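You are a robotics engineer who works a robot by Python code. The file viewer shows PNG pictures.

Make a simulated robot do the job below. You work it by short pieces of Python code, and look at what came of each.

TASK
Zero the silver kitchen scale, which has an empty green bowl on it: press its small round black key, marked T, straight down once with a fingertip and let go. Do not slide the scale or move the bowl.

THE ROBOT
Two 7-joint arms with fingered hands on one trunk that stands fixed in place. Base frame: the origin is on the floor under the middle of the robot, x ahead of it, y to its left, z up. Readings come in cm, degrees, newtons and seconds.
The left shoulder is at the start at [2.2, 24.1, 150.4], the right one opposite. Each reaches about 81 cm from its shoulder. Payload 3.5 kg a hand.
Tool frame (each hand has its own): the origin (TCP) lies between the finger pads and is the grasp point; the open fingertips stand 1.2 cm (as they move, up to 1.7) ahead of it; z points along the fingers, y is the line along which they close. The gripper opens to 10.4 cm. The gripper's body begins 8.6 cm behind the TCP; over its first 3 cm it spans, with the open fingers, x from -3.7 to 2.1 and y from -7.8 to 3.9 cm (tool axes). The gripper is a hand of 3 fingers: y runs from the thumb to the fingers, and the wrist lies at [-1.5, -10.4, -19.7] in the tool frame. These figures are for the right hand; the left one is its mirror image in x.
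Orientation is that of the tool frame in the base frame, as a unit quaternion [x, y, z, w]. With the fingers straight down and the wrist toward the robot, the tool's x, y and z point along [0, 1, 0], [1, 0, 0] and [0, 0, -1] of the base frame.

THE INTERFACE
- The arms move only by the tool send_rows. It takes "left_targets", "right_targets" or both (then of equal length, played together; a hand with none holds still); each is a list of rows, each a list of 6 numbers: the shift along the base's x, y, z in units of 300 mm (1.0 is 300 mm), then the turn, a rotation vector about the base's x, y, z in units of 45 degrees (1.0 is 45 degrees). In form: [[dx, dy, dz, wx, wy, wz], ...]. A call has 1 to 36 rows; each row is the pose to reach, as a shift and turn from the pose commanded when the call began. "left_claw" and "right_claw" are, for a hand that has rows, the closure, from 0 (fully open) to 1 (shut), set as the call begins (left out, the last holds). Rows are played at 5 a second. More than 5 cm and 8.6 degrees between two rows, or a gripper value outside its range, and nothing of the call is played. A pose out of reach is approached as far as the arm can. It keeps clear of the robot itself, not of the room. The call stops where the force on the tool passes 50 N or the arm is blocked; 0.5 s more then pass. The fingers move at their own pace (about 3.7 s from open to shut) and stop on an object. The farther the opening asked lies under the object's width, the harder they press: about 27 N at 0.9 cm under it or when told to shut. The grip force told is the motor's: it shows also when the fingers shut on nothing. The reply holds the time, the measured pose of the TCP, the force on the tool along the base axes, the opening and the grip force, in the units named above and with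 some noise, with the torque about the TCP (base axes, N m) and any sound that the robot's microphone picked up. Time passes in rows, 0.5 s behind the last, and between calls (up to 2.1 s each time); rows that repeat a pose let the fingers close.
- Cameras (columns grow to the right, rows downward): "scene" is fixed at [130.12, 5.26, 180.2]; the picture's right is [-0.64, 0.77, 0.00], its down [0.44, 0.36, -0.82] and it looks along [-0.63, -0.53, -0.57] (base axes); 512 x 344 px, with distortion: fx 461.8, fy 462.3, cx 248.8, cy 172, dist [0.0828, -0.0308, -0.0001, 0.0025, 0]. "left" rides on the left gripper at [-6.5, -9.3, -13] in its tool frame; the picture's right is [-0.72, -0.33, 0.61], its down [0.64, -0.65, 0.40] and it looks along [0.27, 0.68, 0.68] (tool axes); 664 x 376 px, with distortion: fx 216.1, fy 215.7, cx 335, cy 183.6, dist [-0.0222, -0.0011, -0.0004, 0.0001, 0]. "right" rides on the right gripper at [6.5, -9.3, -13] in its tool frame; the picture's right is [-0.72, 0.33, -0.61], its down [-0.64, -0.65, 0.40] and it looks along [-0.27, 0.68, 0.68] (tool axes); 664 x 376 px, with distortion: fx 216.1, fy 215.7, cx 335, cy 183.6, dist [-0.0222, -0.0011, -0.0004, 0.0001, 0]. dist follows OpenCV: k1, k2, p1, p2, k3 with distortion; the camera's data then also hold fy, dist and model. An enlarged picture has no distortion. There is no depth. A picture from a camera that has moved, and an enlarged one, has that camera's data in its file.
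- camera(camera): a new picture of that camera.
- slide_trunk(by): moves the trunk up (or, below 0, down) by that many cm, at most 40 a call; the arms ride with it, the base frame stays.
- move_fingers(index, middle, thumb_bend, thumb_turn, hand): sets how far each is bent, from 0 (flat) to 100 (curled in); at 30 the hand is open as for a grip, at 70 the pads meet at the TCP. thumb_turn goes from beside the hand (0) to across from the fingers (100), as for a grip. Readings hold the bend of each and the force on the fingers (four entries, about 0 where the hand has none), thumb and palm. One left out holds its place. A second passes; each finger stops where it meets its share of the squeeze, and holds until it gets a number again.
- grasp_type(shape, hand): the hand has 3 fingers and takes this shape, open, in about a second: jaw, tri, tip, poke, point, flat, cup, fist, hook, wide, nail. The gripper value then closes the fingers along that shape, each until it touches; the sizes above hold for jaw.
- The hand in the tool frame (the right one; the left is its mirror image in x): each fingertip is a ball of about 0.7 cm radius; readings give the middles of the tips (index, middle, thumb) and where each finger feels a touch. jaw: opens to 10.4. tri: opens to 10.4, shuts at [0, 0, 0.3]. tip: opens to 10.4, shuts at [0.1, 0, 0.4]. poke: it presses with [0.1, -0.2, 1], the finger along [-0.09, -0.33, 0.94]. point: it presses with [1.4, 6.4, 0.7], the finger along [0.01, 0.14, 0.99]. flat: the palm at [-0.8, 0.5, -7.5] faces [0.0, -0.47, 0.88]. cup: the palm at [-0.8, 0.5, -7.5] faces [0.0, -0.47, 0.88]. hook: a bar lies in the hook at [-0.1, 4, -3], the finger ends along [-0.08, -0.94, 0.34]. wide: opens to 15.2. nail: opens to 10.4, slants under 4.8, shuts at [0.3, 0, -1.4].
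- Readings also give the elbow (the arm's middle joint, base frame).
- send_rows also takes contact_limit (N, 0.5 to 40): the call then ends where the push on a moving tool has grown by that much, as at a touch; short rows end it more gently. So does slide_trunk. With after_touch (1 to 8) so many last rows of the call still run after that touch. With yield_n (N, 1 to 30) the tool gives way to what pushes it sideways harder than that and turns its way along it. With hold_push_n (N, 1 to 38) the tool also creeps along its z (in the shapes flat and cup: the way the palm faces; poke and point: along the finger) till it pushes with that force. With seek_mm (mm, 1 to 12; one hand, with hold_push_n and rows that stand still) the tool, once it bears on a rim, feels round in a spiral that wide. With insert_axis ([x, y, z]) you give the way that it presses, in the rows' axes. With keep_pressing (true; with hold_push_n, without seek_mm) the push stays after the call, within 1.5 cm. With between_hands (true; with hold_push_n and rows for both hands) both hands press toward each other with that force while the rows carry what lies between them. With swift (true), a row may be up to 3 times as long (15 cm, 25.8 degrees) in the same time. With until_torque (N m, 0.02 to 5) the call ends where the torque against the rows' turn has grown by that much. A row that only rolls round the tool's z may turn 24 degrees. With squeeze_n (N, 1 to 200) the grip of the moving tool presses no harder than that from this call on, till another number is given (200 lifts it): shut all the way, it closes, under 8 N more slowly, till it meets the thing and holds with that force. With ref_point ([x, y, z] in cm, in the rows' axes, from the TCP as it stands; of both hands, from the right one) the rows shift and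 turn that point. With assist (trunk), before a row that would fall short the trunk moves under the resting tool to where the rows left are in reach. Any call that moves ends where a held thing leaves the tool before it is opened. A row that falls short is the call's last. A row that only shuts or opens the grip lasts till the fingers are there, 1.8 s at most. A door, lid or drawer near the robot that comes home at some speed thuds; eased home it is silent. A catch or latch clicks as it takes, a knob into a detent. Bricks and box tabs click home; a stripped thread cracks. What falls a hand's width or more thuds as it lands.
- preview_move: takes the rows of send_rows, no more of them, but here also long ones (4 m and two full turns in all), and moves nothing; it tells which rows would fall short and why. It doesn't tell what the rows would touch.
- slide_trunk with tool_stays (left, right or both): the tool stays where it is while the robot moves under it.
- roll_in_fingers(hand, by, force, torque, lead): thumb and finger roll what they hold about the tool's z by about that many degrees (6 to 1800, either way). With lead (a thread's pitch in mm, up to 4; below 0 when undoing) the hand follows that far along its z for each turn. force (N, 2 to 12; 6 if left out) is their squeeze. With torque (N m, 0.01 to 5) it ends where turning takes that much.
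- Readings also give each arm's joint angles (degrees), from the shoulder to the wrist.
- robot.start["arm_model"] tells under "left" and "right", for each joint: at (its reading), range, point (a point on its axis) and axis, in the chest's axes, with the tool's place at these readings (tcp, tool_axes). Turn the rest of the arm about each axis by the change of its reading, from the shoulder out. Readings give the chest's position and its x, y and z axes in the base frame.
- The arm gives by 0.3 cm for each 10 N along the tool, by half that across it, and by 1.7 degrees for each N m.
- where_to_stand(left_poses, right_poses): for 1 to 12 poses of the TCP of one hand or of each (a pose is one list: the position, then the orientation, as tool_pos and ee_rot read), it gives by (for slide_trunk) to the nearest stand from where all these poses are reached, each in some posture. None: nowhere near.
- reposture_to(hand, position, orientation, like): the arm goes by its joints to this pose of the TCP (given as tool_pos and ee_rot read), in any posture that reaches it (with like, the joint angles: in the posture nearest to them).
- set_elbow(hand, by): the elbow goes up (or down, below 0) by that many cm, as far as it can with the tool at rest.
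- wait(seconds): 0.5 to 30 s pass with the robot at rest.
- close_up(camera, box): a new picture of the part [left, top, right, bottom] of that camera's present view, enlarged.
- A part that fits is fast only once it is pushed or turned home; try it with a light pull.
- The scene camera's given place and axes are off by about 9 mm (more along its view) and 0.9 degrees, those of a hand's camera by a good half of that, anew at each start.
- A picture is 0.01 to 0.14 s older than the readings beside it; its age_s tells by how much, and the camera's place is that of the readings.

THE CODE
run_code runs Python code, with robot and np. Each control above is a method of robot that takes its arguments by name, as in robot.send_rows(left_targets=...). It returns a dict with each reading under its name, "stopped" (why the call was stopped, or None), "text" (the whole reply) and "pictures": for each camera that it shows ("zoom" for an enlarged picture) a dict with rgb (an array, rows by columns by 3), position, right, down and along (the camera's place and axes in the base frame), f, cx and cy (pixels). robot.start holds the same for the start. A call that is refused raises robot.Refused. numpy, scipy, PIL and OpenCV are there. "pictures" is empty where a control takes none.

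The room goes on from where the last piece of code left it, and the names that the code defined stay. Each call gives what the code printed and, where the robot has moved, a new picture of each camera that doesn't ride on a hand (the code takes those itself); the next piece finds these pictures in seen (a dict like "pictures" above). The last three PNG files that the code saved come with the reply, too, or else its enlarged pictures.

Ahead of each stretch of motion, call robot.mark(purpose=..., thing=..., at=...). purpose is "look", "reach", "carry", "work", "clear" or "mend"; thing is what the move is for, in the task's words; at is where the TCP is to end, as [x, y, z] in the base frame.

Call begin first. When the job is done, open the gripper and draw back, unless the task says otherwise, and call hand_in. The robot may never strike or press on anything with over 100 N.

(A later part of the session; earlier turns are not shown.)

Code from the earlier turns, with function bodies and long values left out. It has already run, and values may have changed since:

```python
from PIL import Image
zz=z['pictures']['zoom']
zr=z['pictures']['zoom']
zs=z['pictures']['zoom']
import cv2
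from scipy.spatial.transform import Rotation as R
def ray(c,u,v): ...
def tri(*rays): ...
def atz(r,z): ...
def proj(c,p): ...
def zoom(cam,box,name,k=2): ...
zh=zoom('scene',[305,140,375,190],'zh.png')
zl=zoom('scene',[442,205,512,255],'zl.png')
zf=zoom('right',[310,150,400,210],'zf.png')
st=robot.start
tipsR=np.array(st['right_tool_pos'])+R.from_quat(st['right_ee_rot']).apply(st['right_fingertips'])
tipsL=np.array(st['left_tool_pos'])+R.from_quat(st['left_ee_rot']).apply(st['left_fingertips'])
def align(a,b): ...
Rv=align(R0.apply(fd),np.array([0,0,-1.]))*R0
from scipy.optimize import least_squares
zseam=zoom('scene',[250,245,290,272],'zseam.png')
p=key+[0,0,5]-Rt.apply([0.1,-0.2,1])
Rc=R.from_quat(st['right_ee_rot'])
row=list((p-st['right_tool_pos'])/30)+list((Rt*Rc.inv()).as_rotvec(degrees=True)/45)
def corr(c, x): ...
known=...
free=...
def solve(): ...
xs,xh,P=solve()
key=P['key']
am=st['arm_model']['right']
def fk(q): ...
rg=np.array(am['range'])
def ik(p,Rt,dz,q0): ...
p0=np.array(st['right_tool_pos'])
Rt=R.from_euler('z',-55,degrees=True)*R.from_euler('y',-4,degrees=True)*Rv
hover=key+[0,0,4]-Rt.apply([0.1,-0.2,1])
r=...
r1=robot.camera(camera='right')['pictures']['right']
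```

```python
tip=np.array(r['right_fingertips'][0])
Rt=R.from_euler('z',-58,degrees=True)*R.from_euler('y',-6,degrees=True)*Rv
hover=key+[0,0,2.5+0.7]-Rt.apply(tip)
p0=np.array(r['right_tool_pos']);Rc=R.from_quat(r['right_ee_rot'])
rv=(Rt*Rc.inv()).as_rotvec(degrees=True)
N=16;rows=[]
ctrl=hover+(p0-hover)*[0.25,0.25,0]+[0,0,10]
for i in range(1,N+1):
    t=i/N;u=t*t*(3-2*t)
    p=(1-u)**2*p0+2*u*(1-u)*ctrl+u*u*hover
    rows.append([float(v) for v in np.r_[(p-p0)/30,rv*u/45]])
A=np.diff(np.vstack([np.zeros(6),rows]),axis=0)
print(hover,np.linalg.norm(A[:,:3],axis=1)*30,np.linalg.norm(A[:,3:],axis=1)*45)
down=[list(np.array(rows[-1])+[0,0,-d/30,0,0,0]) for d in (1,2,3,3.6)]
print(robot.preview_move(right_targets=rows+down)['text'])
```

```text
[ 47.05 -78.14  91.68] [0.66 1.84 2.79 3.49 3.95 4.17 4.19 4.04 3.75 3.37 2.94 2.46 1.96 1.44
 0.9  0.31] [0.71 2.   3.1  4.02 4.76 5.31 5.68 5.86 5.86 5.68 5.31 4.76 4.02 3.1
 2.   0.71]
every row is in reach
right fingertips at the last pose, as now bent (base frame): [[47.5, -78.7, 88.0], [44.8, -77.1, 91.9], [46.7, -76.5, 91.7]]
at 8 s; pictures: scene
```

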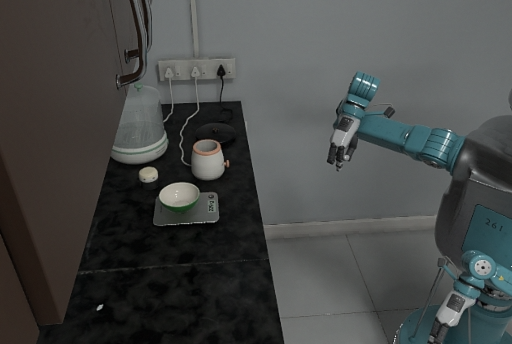

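```python
robot.mark(purpose='reach',thing='small round black T key of the kitchen scale',at=[float(v) for v in hover])
r=robot.send_rows(right_targets=rows);print(r['text'])
Rn=R.from_quat(r['right_ee_rot']);tipw=np.array(r['right_tool_pos'])+Rn.apply(r['right_fingertips'][0]);print('tip',tipw)
zs2=zoom('scene',[190,170,230,215],'zs2.png')
r2=robot.camera(camera='right')['pictures']['right'];Image.fromarray(r2['rgb']).resize((1328,752),Image.LANCZOS).save('r2.png')
u,v=proj(corr(r2,xh),key);print(u,v)
zr2=zoom('right',[int(u-45),int(v-50),int(u+65),int(v+25)],'zr2.png')
print('pred scene tip',proj(corr(zs2,xs),tipw)*2,'key',proj(corr(zs2,xs),key)*2)
print('pred hand tip',proj(corr(zr2,xh),tipw)*2,'key',proj(corr(zr2,xh),key)*2)
```

```text
time: 11.6
left_tool_pos: [34.33, -5.29, 68.76]
left_ee_rot: [0.707, 0.707, -0.001, 0.0]
left_ft_force: [-0.5, -0.6, 0.1]
left_ft_torque: [-0.01, 0.03, -0.03]
left_opening: 10.37
left_finger_force: 0.2
left_shape: jaw
left_bend: [30.0, 30.0, 30.0, 97.0]
left_finger forces: [0.1, 0.0, 0.1, 0.0, 0.0, 0.1]
left_fingertips: [[-0.58, 5.82, 0.21], [1.1, 5.92, 0.38], [-0.01, -5.85, 0.17]]
left_joint angles: [21.3, 0.5, -69.4, 110.7, -26.8, -98.4, 62.6]
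left_elbow: [15.13, 21.44, 80.29]
right_tool_pos: [47.22, -78.19, 91.82]
right_ee_rot: [0.936, 0.272, 0.105, 0.199]
right_ft_force: [0.9, 0.0, -0.3]
right_ft_torque: [-0.01, 0.02, -0.01]
right_opening: 0.0
right_finger_force: 0.1
right_shape: poke
right_bend: [71.0, 93.0, 100.0, 100.0]
right_finger forces: [0.1, 0.1, 0.0, 0.1, 0.0, 0.1]
right_fingertips: [[0.18, 0.02, 0.23], [-0.95, -0.31, -4.7], [0.57, -0.29, -4.0]]
right_joint angles: [-35.8, 80.6, 47.5, 80.5, 32.6, -43.5, 67.5]
right_elbow: [9.02, -54.05, 106.51]
right joints allow a turn about the tool's z of: [90.0, -20.0]
trunk travel left (down, up): [-19.9, 55.5]
chest position: [8.06, -0.01, 110.37]
chest axes: [[0.9747, 0.0, -0.2237], [0.0, 1.0, 0.0], [0.2237, 0.0, 0.9747]]
tip [ 47.45 -78.18  91.64]
305.304980309253 246.26960367152353
pred scene tip [537.43 281.77] key [529.98 402.35]
pred hand tip [788.98 275.2 ] key [568.53 501.81]
at 12 s; pictures: scene, zs2.png, r2.png, zr2.png
```

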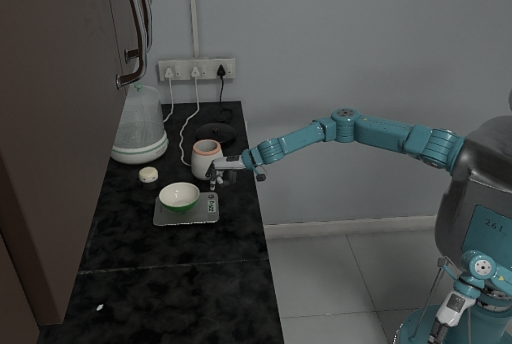

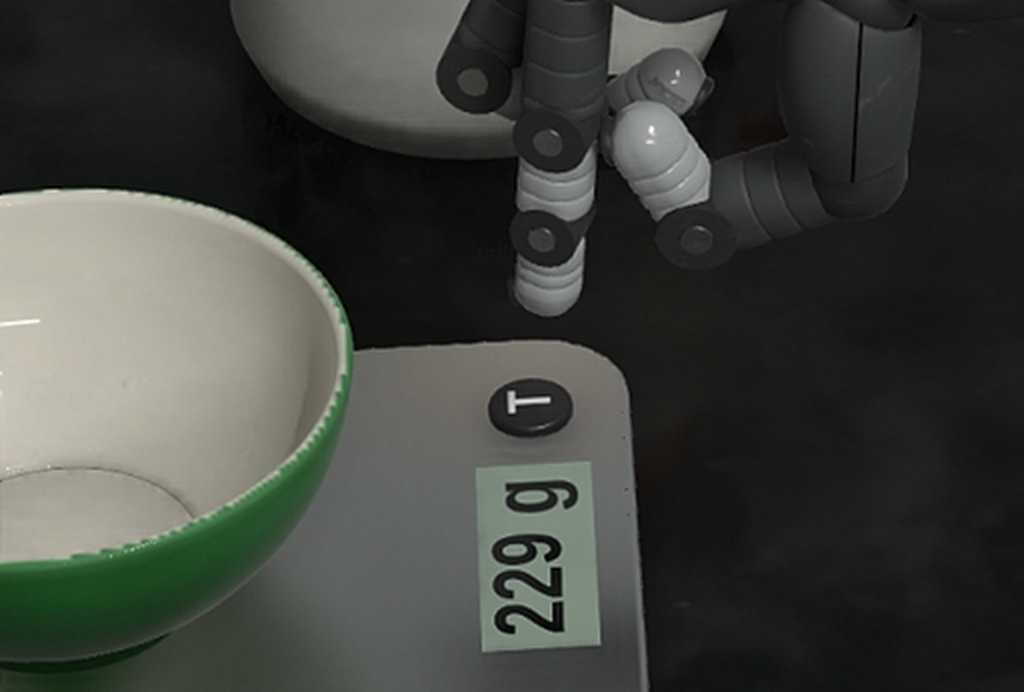

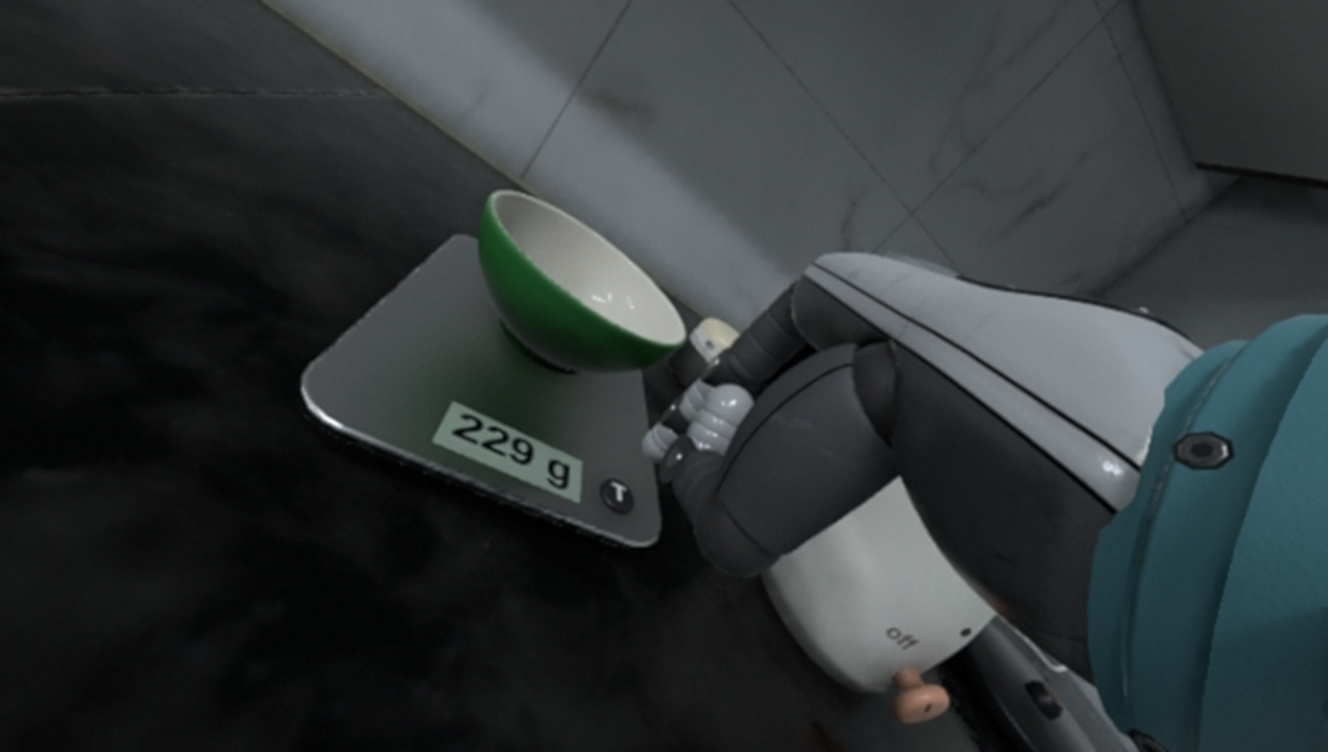

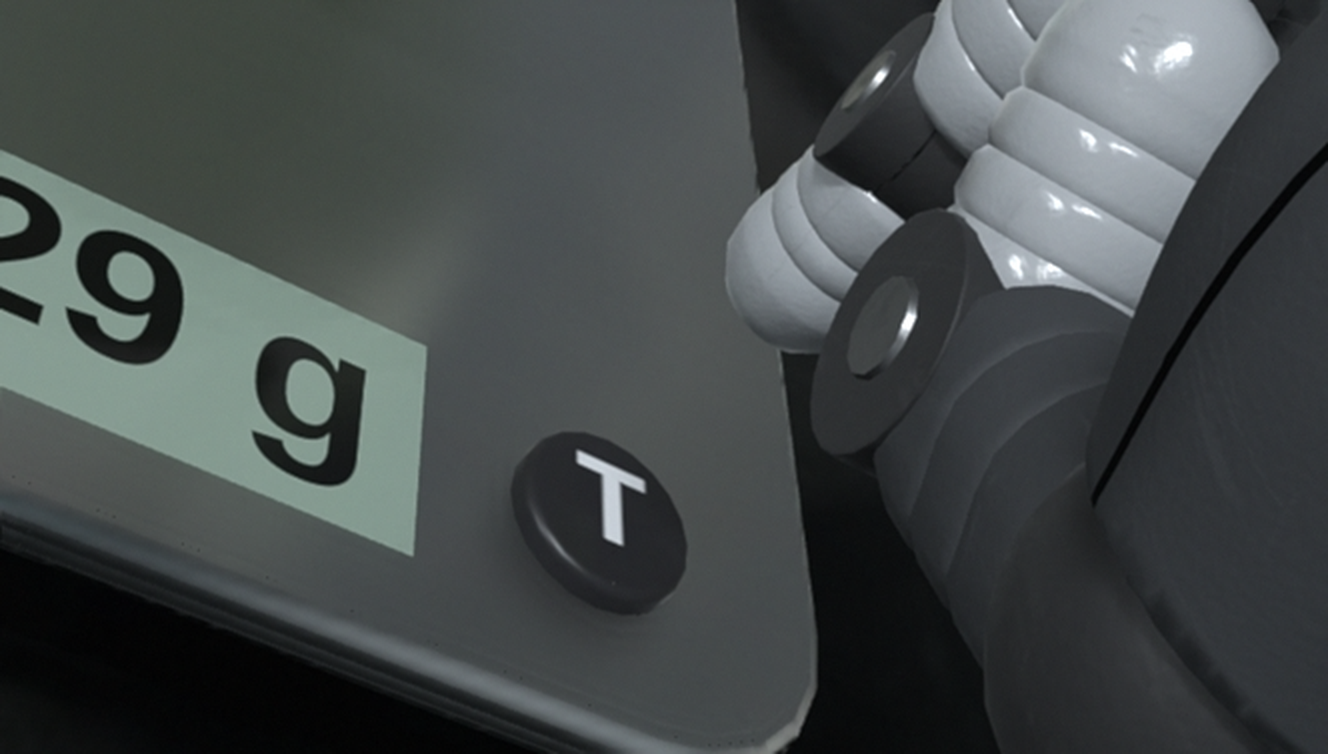

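```python
cs,ch=corr(zs2,xs),corr(zr2,xh)
T,eT=tri(ray(cs,549/2,284/2),ray(ch,800/2,280/2))
K,eK=tri(ray(cs,530/2,404/2),ray(ch,607/2,513/2))
dA,eA=tri(ray(cs,476/2,467/2),ray(ch,427/2,347/2))
dB,eB=tri(ray(cs,591/2,461/2),ray(ch,414/2,556/2))
print(T,eT,K,eK,dA,eA,dB,eB);print('key - tip',K-T)
```

```text
[ 47.34 -77.96  91.73] [0.08, 0.08] [ 47.32 -78.79  88.22] [0.15, 0.15] [ 49.44 -78.36  88.05] [0.14, 0.14] [ 47.76 -76.67  88.05] [0.16, 0.16]
key - tip [-0.03 -0.83 -3.51]
at 12 s; pictures: none, as the robot has not moved
```

```python
d=K-T
pn=np.array(r['right_tool_pos'])
robot.mark(purpose='work',thing='small round black T key of the kitchen scale',at=[float(v) for v in pn+[d[0],d[1],d[2]+0.6]])
seq=[(0.3,-0.35),(0.65,-0.72),(0.9,-1.15),(1,-1.6),(1,-2.0),(1,-2.3)]+[(1,-2.5-0.15*i) for i in range(9)]+[(1,0.3),(1,1.0)]
prow=[[float(d[0]*a/30),float(d[1]*a/30),float(z/30),0,0,0] for a,z in seq]
r=robot.send_rows(right_targets=prow,contact_limit=4.5,after_touch=2);print(r['stopped']);print(r['text'])
z3=zoom('scene',[145,170,235,235],'z3.png')
r3=robot.camera(camera='right')['pictures']['right'];Image.fromarray(r3['rgb']).resize((1328,752),Image.LANCZOS).save('r3.png')
```

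```text
None
time: 15.9
left_tool_pos: [34.32, -5.28, 68.77]
left_ee_rot: [0.707, 0.707, -0.001, 0.0]
left_ft_force: [0.6, 0.7, -0.6]
left_ft_torque: [0.01, -0.01, 0.0]
left_opening: 10.37
left_finger_force: 0.1
left_shape: jaw
left_bend: [30.0, 30.0, 30.0, 97.0]
left_finger forces: [0.0, 0.0, 0.0, 0.1, 0.1, 0.0]
left_fingertips: [[-0.58, 5.82, 0.21], [1.1, 5.92, 0.38], [-0.01, -5.85, 0.17]]
left_joint angles: [21.2, 0.5, -69.4, 110.5, -26.7, -98.2, 62.7]
left_elbow: [15.61, 21.63, 80.28]
right_tool_pos: [47.04, -78.94, 93.32]
right_ee_rot: [0.936, 0.273, 0.104, 0.198]
right_ft_force: [0.1, -0.6, 0.4]
right_ft_torque: [0.01, -0.01, -0.02]
right_opening: 0.0
right_finger_force: 0.0
right_shape: poke
right_bend: [71.0, 93.0, 100.0, 100.0]
right_finger forces: [0.0, 0.1, 0.1, 0.1, 0.1, 0.0]
right_fingertips: [[0.3, -0.16, 0.24], [-0.95, -0.31, -4.7], [0.57, -0.29, -4.0]]
right_joint angles: [-35.5, 81.2, 49.2, 78.4, 35.5, -43.5, 63.5]
right_elbow: [9.27, -54.09, 107.03]
right joints allow a turn about the tool's z of: [90.0, -20.0]
a touch in row 15; it went on from row 16
trunk travel left (down, up): [-19.9, 55.5]
chest position: [8.01, 0.12, 110.48]
chest axes: [[0.975, 0.0, -0.2222], [0.0, 1.0, -0.0001], [0.2222, 0.0001, 0.975]]
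heard: click
at 16 s; pictures: scene, z3.png, r3.png
```

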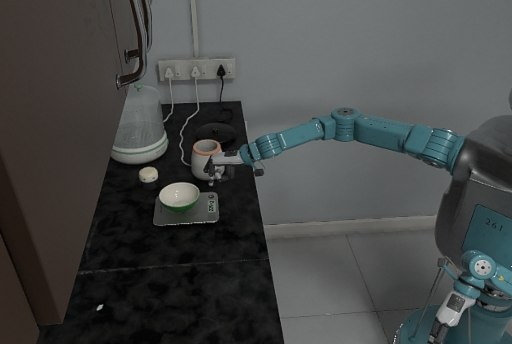

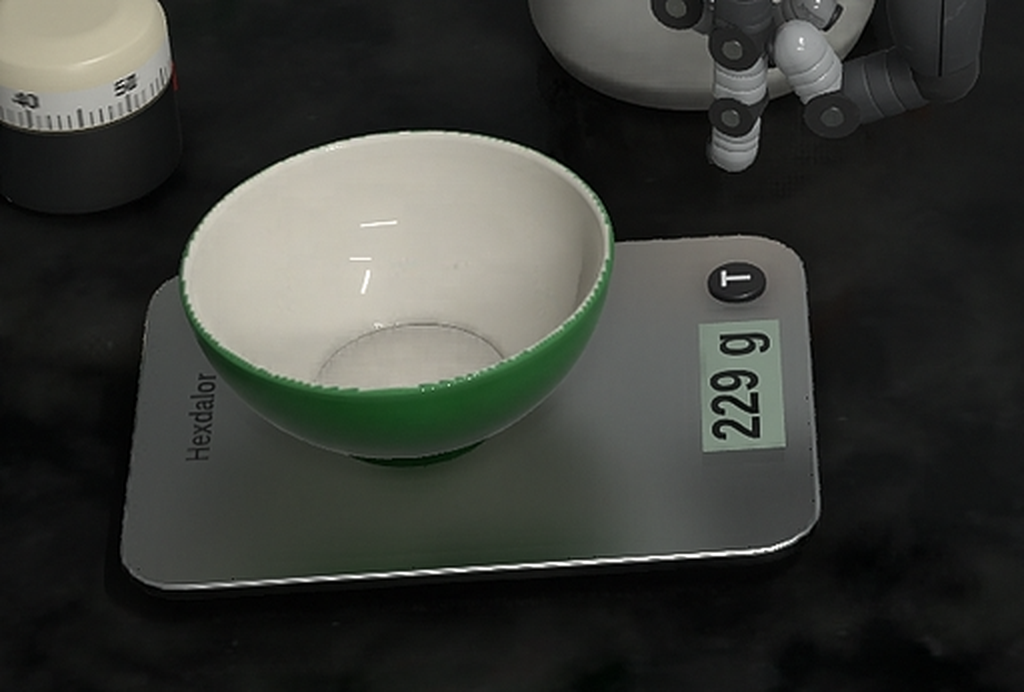

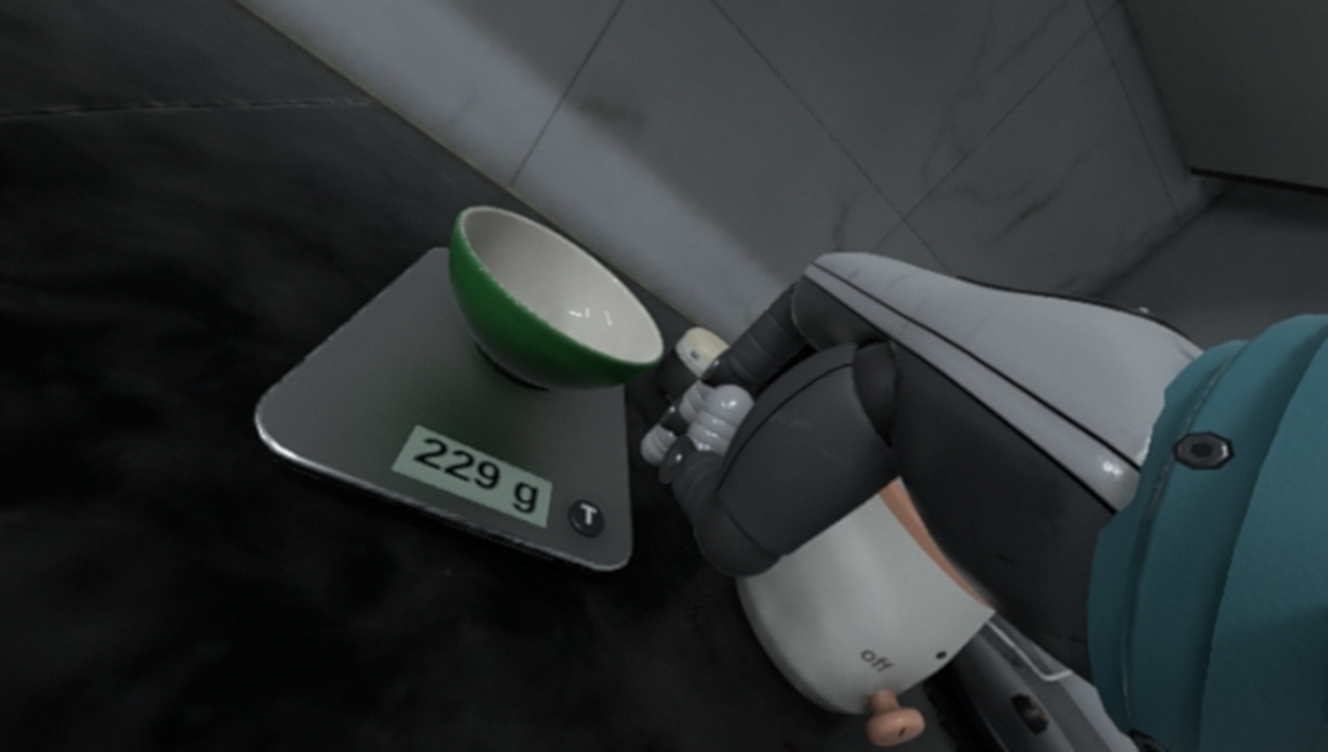

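```python
z4=zoom('scene',[145,170,235,235],'z4.png')
```

```text
at 16 s; pictures: z4.png
```

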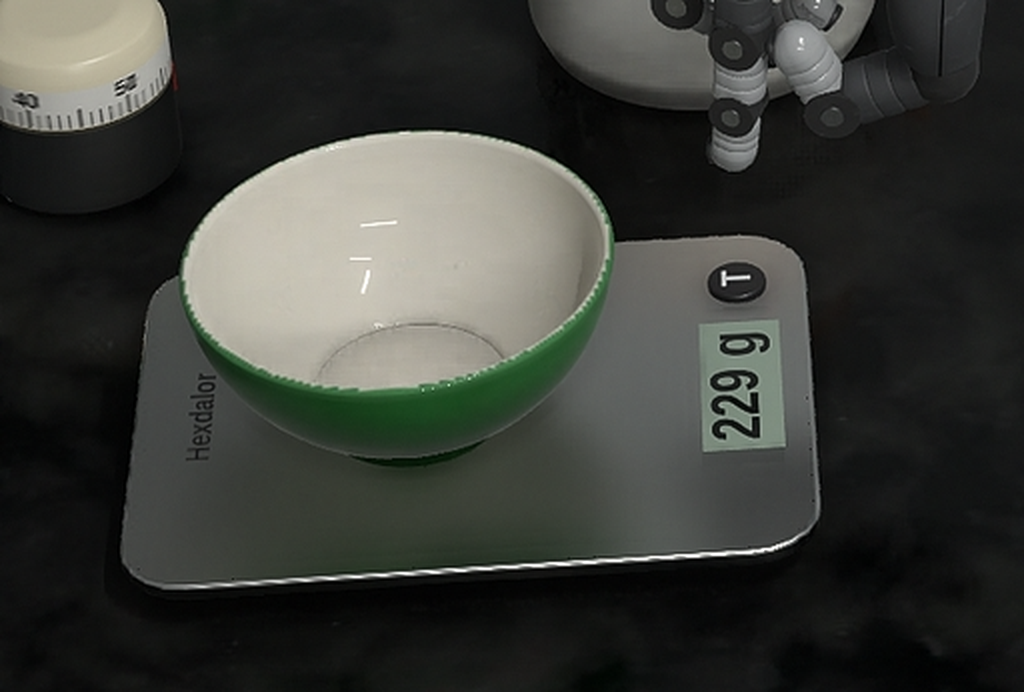

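```python
r=robot.wait(seconds=2);print(r['text'])
z4=zoom('scene',[145,170,235,235],'z4.png')
```

```text
time: 17.9
left_tool_pos: [34.33, -5.29, 68.76]
left_ee_rot: [0.707, 0.707, -0.001, 0.0]
left_ft_force: [0.0, 0.7, -0.3]
left_mean force: [-0.21, 0.13, 0.05]
left_ft_torque: [0.0, 0.04, -0.02]
left_opening: 10.37
left_finger_force: 0.1
left_shape: jaw
left_bend: [30.0, 30.0, 30.0, 97.0]
left_finger forces: [0.0, 0.0, 0.0, 0.0, 0.0, 0.1]
left_fingertips: [[-0.58, 5.82, 0.21], [1.1, 5.92, 0.38], [-0.01, -5.85, 0.17]]
left_joint angles: [21.2, 0.5, -69.4, 110.5, -26.7, -98.2, 62.7]
left_elbow: [15.61, 21.63, 80.28]
right_tool_pos: [47.07, -78.93, 93.33]
right_ee_rot: [0.936, 0.272, 0.104, 0.198]
right_ft_force: [0.2, 1.2, 0.6]
right_mean force: [0.05, -0.12, -0.01]
right_ft_torque: [-0.02, -0.02, 0.01]
right_opening: 0.0
right_finger_force: 0.0
right_shape: poke
right_bend: [71.0, 93.0, 100.0, 100.0]
right_finger forces: [0.1, 0.0, 0.0, 0.0, 0.1, 0.1]
right_fingertips: [[0.34, -0.02, 0.29], [-0.95, -0.31, -4.7], [0.57, -0.29, -4.0]]
right_joint angles: [-35.5, 81.2, 49.2, 78.5, 35.4, -43.5, 63.6]
right_elbow: [9.27, -54.09, 107.03]
trunk travel left (down, up): [-19.9, 55.5]
chest position: [8.02, 0.11, 110.48]
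chest axes: [[0.975, 0.0, -0.2223], [0.0, 1.0, 0.0], [0.2223, 0.0, 0.975]]
at 18 s; pictures: scene, z4.png
```

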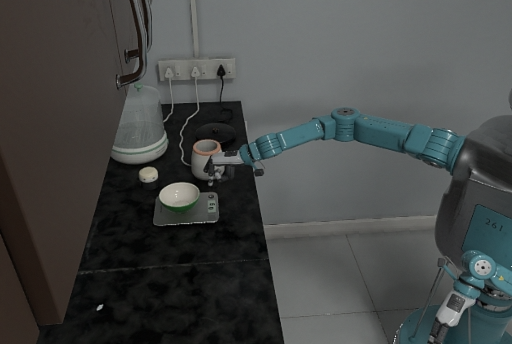

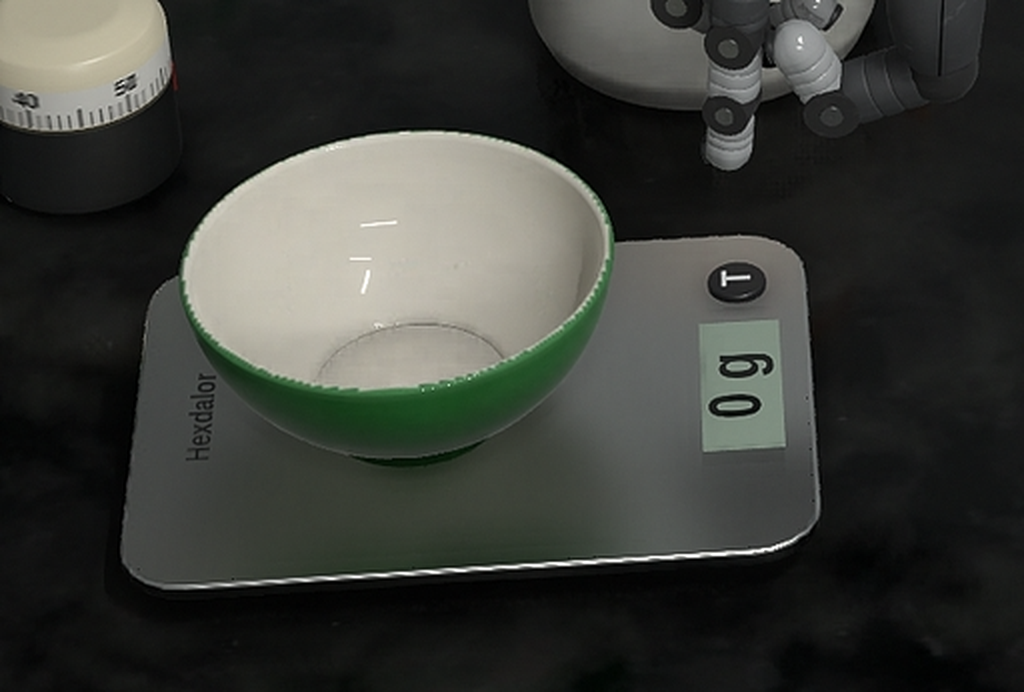

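```python
pn=np.array(r['right_tool_pos']);D=np.array([-9,14,11.]);C=np.array([-2,3,7.])
robot.mark(purpose='clear',thing='silver kitchen scale',at=[float(v) for v in pn+D])
rows=[]
for i in range(1,10):
    t=i/9;u=t*t*(3-2*t)
    rows.append([float(v) for v in (2*u*(1-u)*C+u*u*D)/30]+[0,0,0])
pv=robot.preview_move(right_targets=rows)['text'];print(pv)
if 'every row is in reach' in pv:
    r=robot.send_rows(right_targets=rows,right_claw=0);print(r['stopped'],r['right_tool_pos'],r.get('heard'))
    if r['stopped'] is None:
        r=robot.grasp_type(shape='jaw',hand='right');print(r['text'])
z5=zoom('scene',[145,170,235,235],'z5.png')
g=lambda c,b:cv2.cvtColor(c['rgb'],cv2.COLOR_RGB2GRAY)[b[1]:b[3],b[0]:b[2]].astype(np.float32)
for n,b in dict(bowl=(80,56,320,240),corner=(340,108,420,156)).items(): print(n,cv2.phaseCorrelate(g(zz,b),g(z5,b)))
```

```text
every row is in reach
right fingertips at the last pose, as now bent (base frame): [[38.4, -65.0, 104.0], [35.7, -63.9, 108.3], [37.1, -63.2, 107.9]]
None [38.02, -65.15, 104.39] None
time: 21.0
left_tool_pos: [34.33, -5.28, 68.76]
left_ee_rot: [0.707, 0.707, -0.001, 0.0]
left_ft_force: [0.5, 0.3, 0.2]
left_ft_torque: [-0.01, 0.0, 0.03]
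left_opening: 10.37
left_finger_force: 0.0
left_shape: jaw
left_bend: [30.0, 30.0, 30.0, 97.0]
left_finger forces: [0.0, 0.0, 0.1, 0.0, 0.0, 0.0]
left_fingertips: [[-0.58, 5.82, 0.21], [1.1, 5.92, 0.38], [-0.01, -5.85, 0.17]]
left_joint angles: [21.2, 0.5, -69.4, 110.5, -26.8, -98.2, 62.7]
left_elbow: [15.53, 21.56, 80.31]
right_tool_pos: [38.03, -65.13, 104.41]
right_ee_rot: [0.936, 0.272, 0.104, 0.198]
right_ft_force: [0.4, -0.6, 0.3]
right_ft_torque: [0.03, -0.01, -0.01]
right_opening: 9.34
right_finger_force: 0.1
right_shape: jaw
right_bend: [33.0, 36.0, 35.0, 98.0]
right_finger forces: [0.0, 0.1, 0.0, 0.0, 0.0, 0.1]
right_fingertips: [[0.47, 5.38, 0.53], [-1.13, 5.15, 0.37], [-0.06, -5.6, 0.25]]
right_joint angles: [-31.5, 63.4, 77.2, 123.3, 37.1, -85.8, 52.8]
right_elbow: [2.73, -52.47, 101.46]
trunk travel left (down, up): [-19.9, 55.5]
chest position: [8.04, 0.11, 110.45]
chest axes: [[0.9749, 0.0, -0.2227], [0.0, 1.0, 0.0], [0.2227, 0.0, 0.9749]]
bowl ((-0.014179690208834472, 0.0018984360323770488), 0.9883679380847348)
corner ((-0.006272984955600691, 0.01037832992621901), 0.998338703190287)
at 21 s; pictures: scene, z5.png
```

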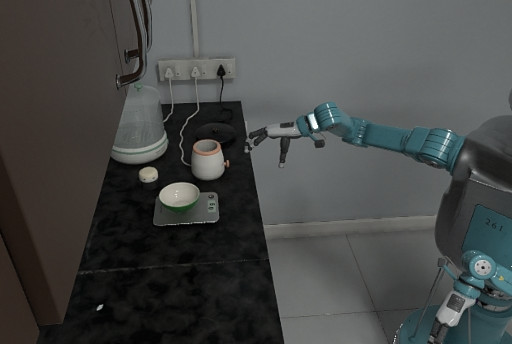

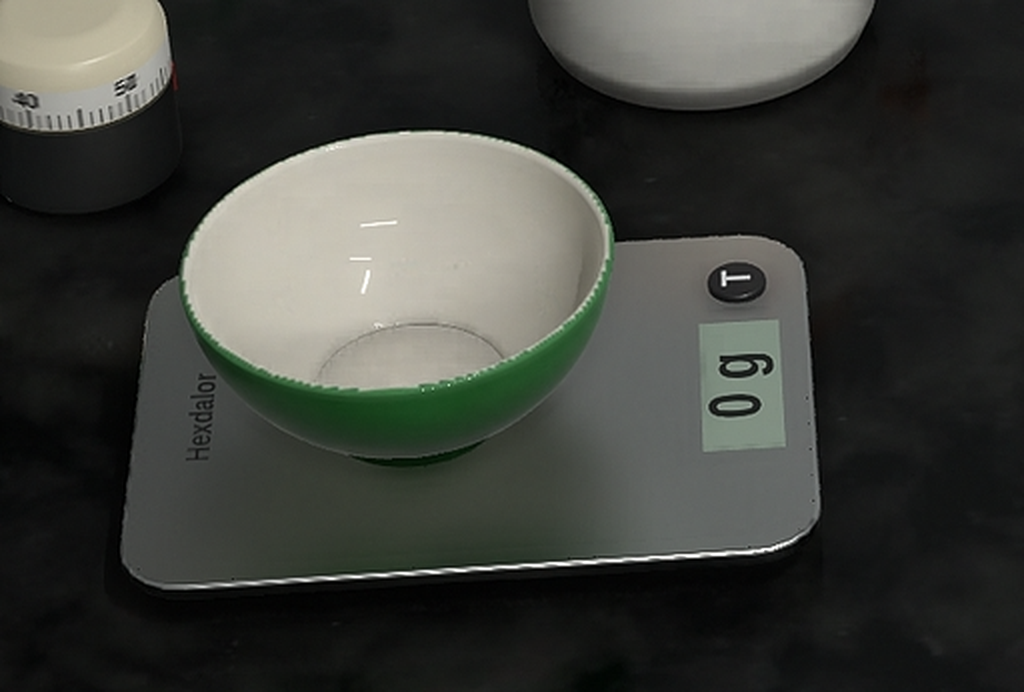

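Request:
hand_in()

```text
Handed in.
```

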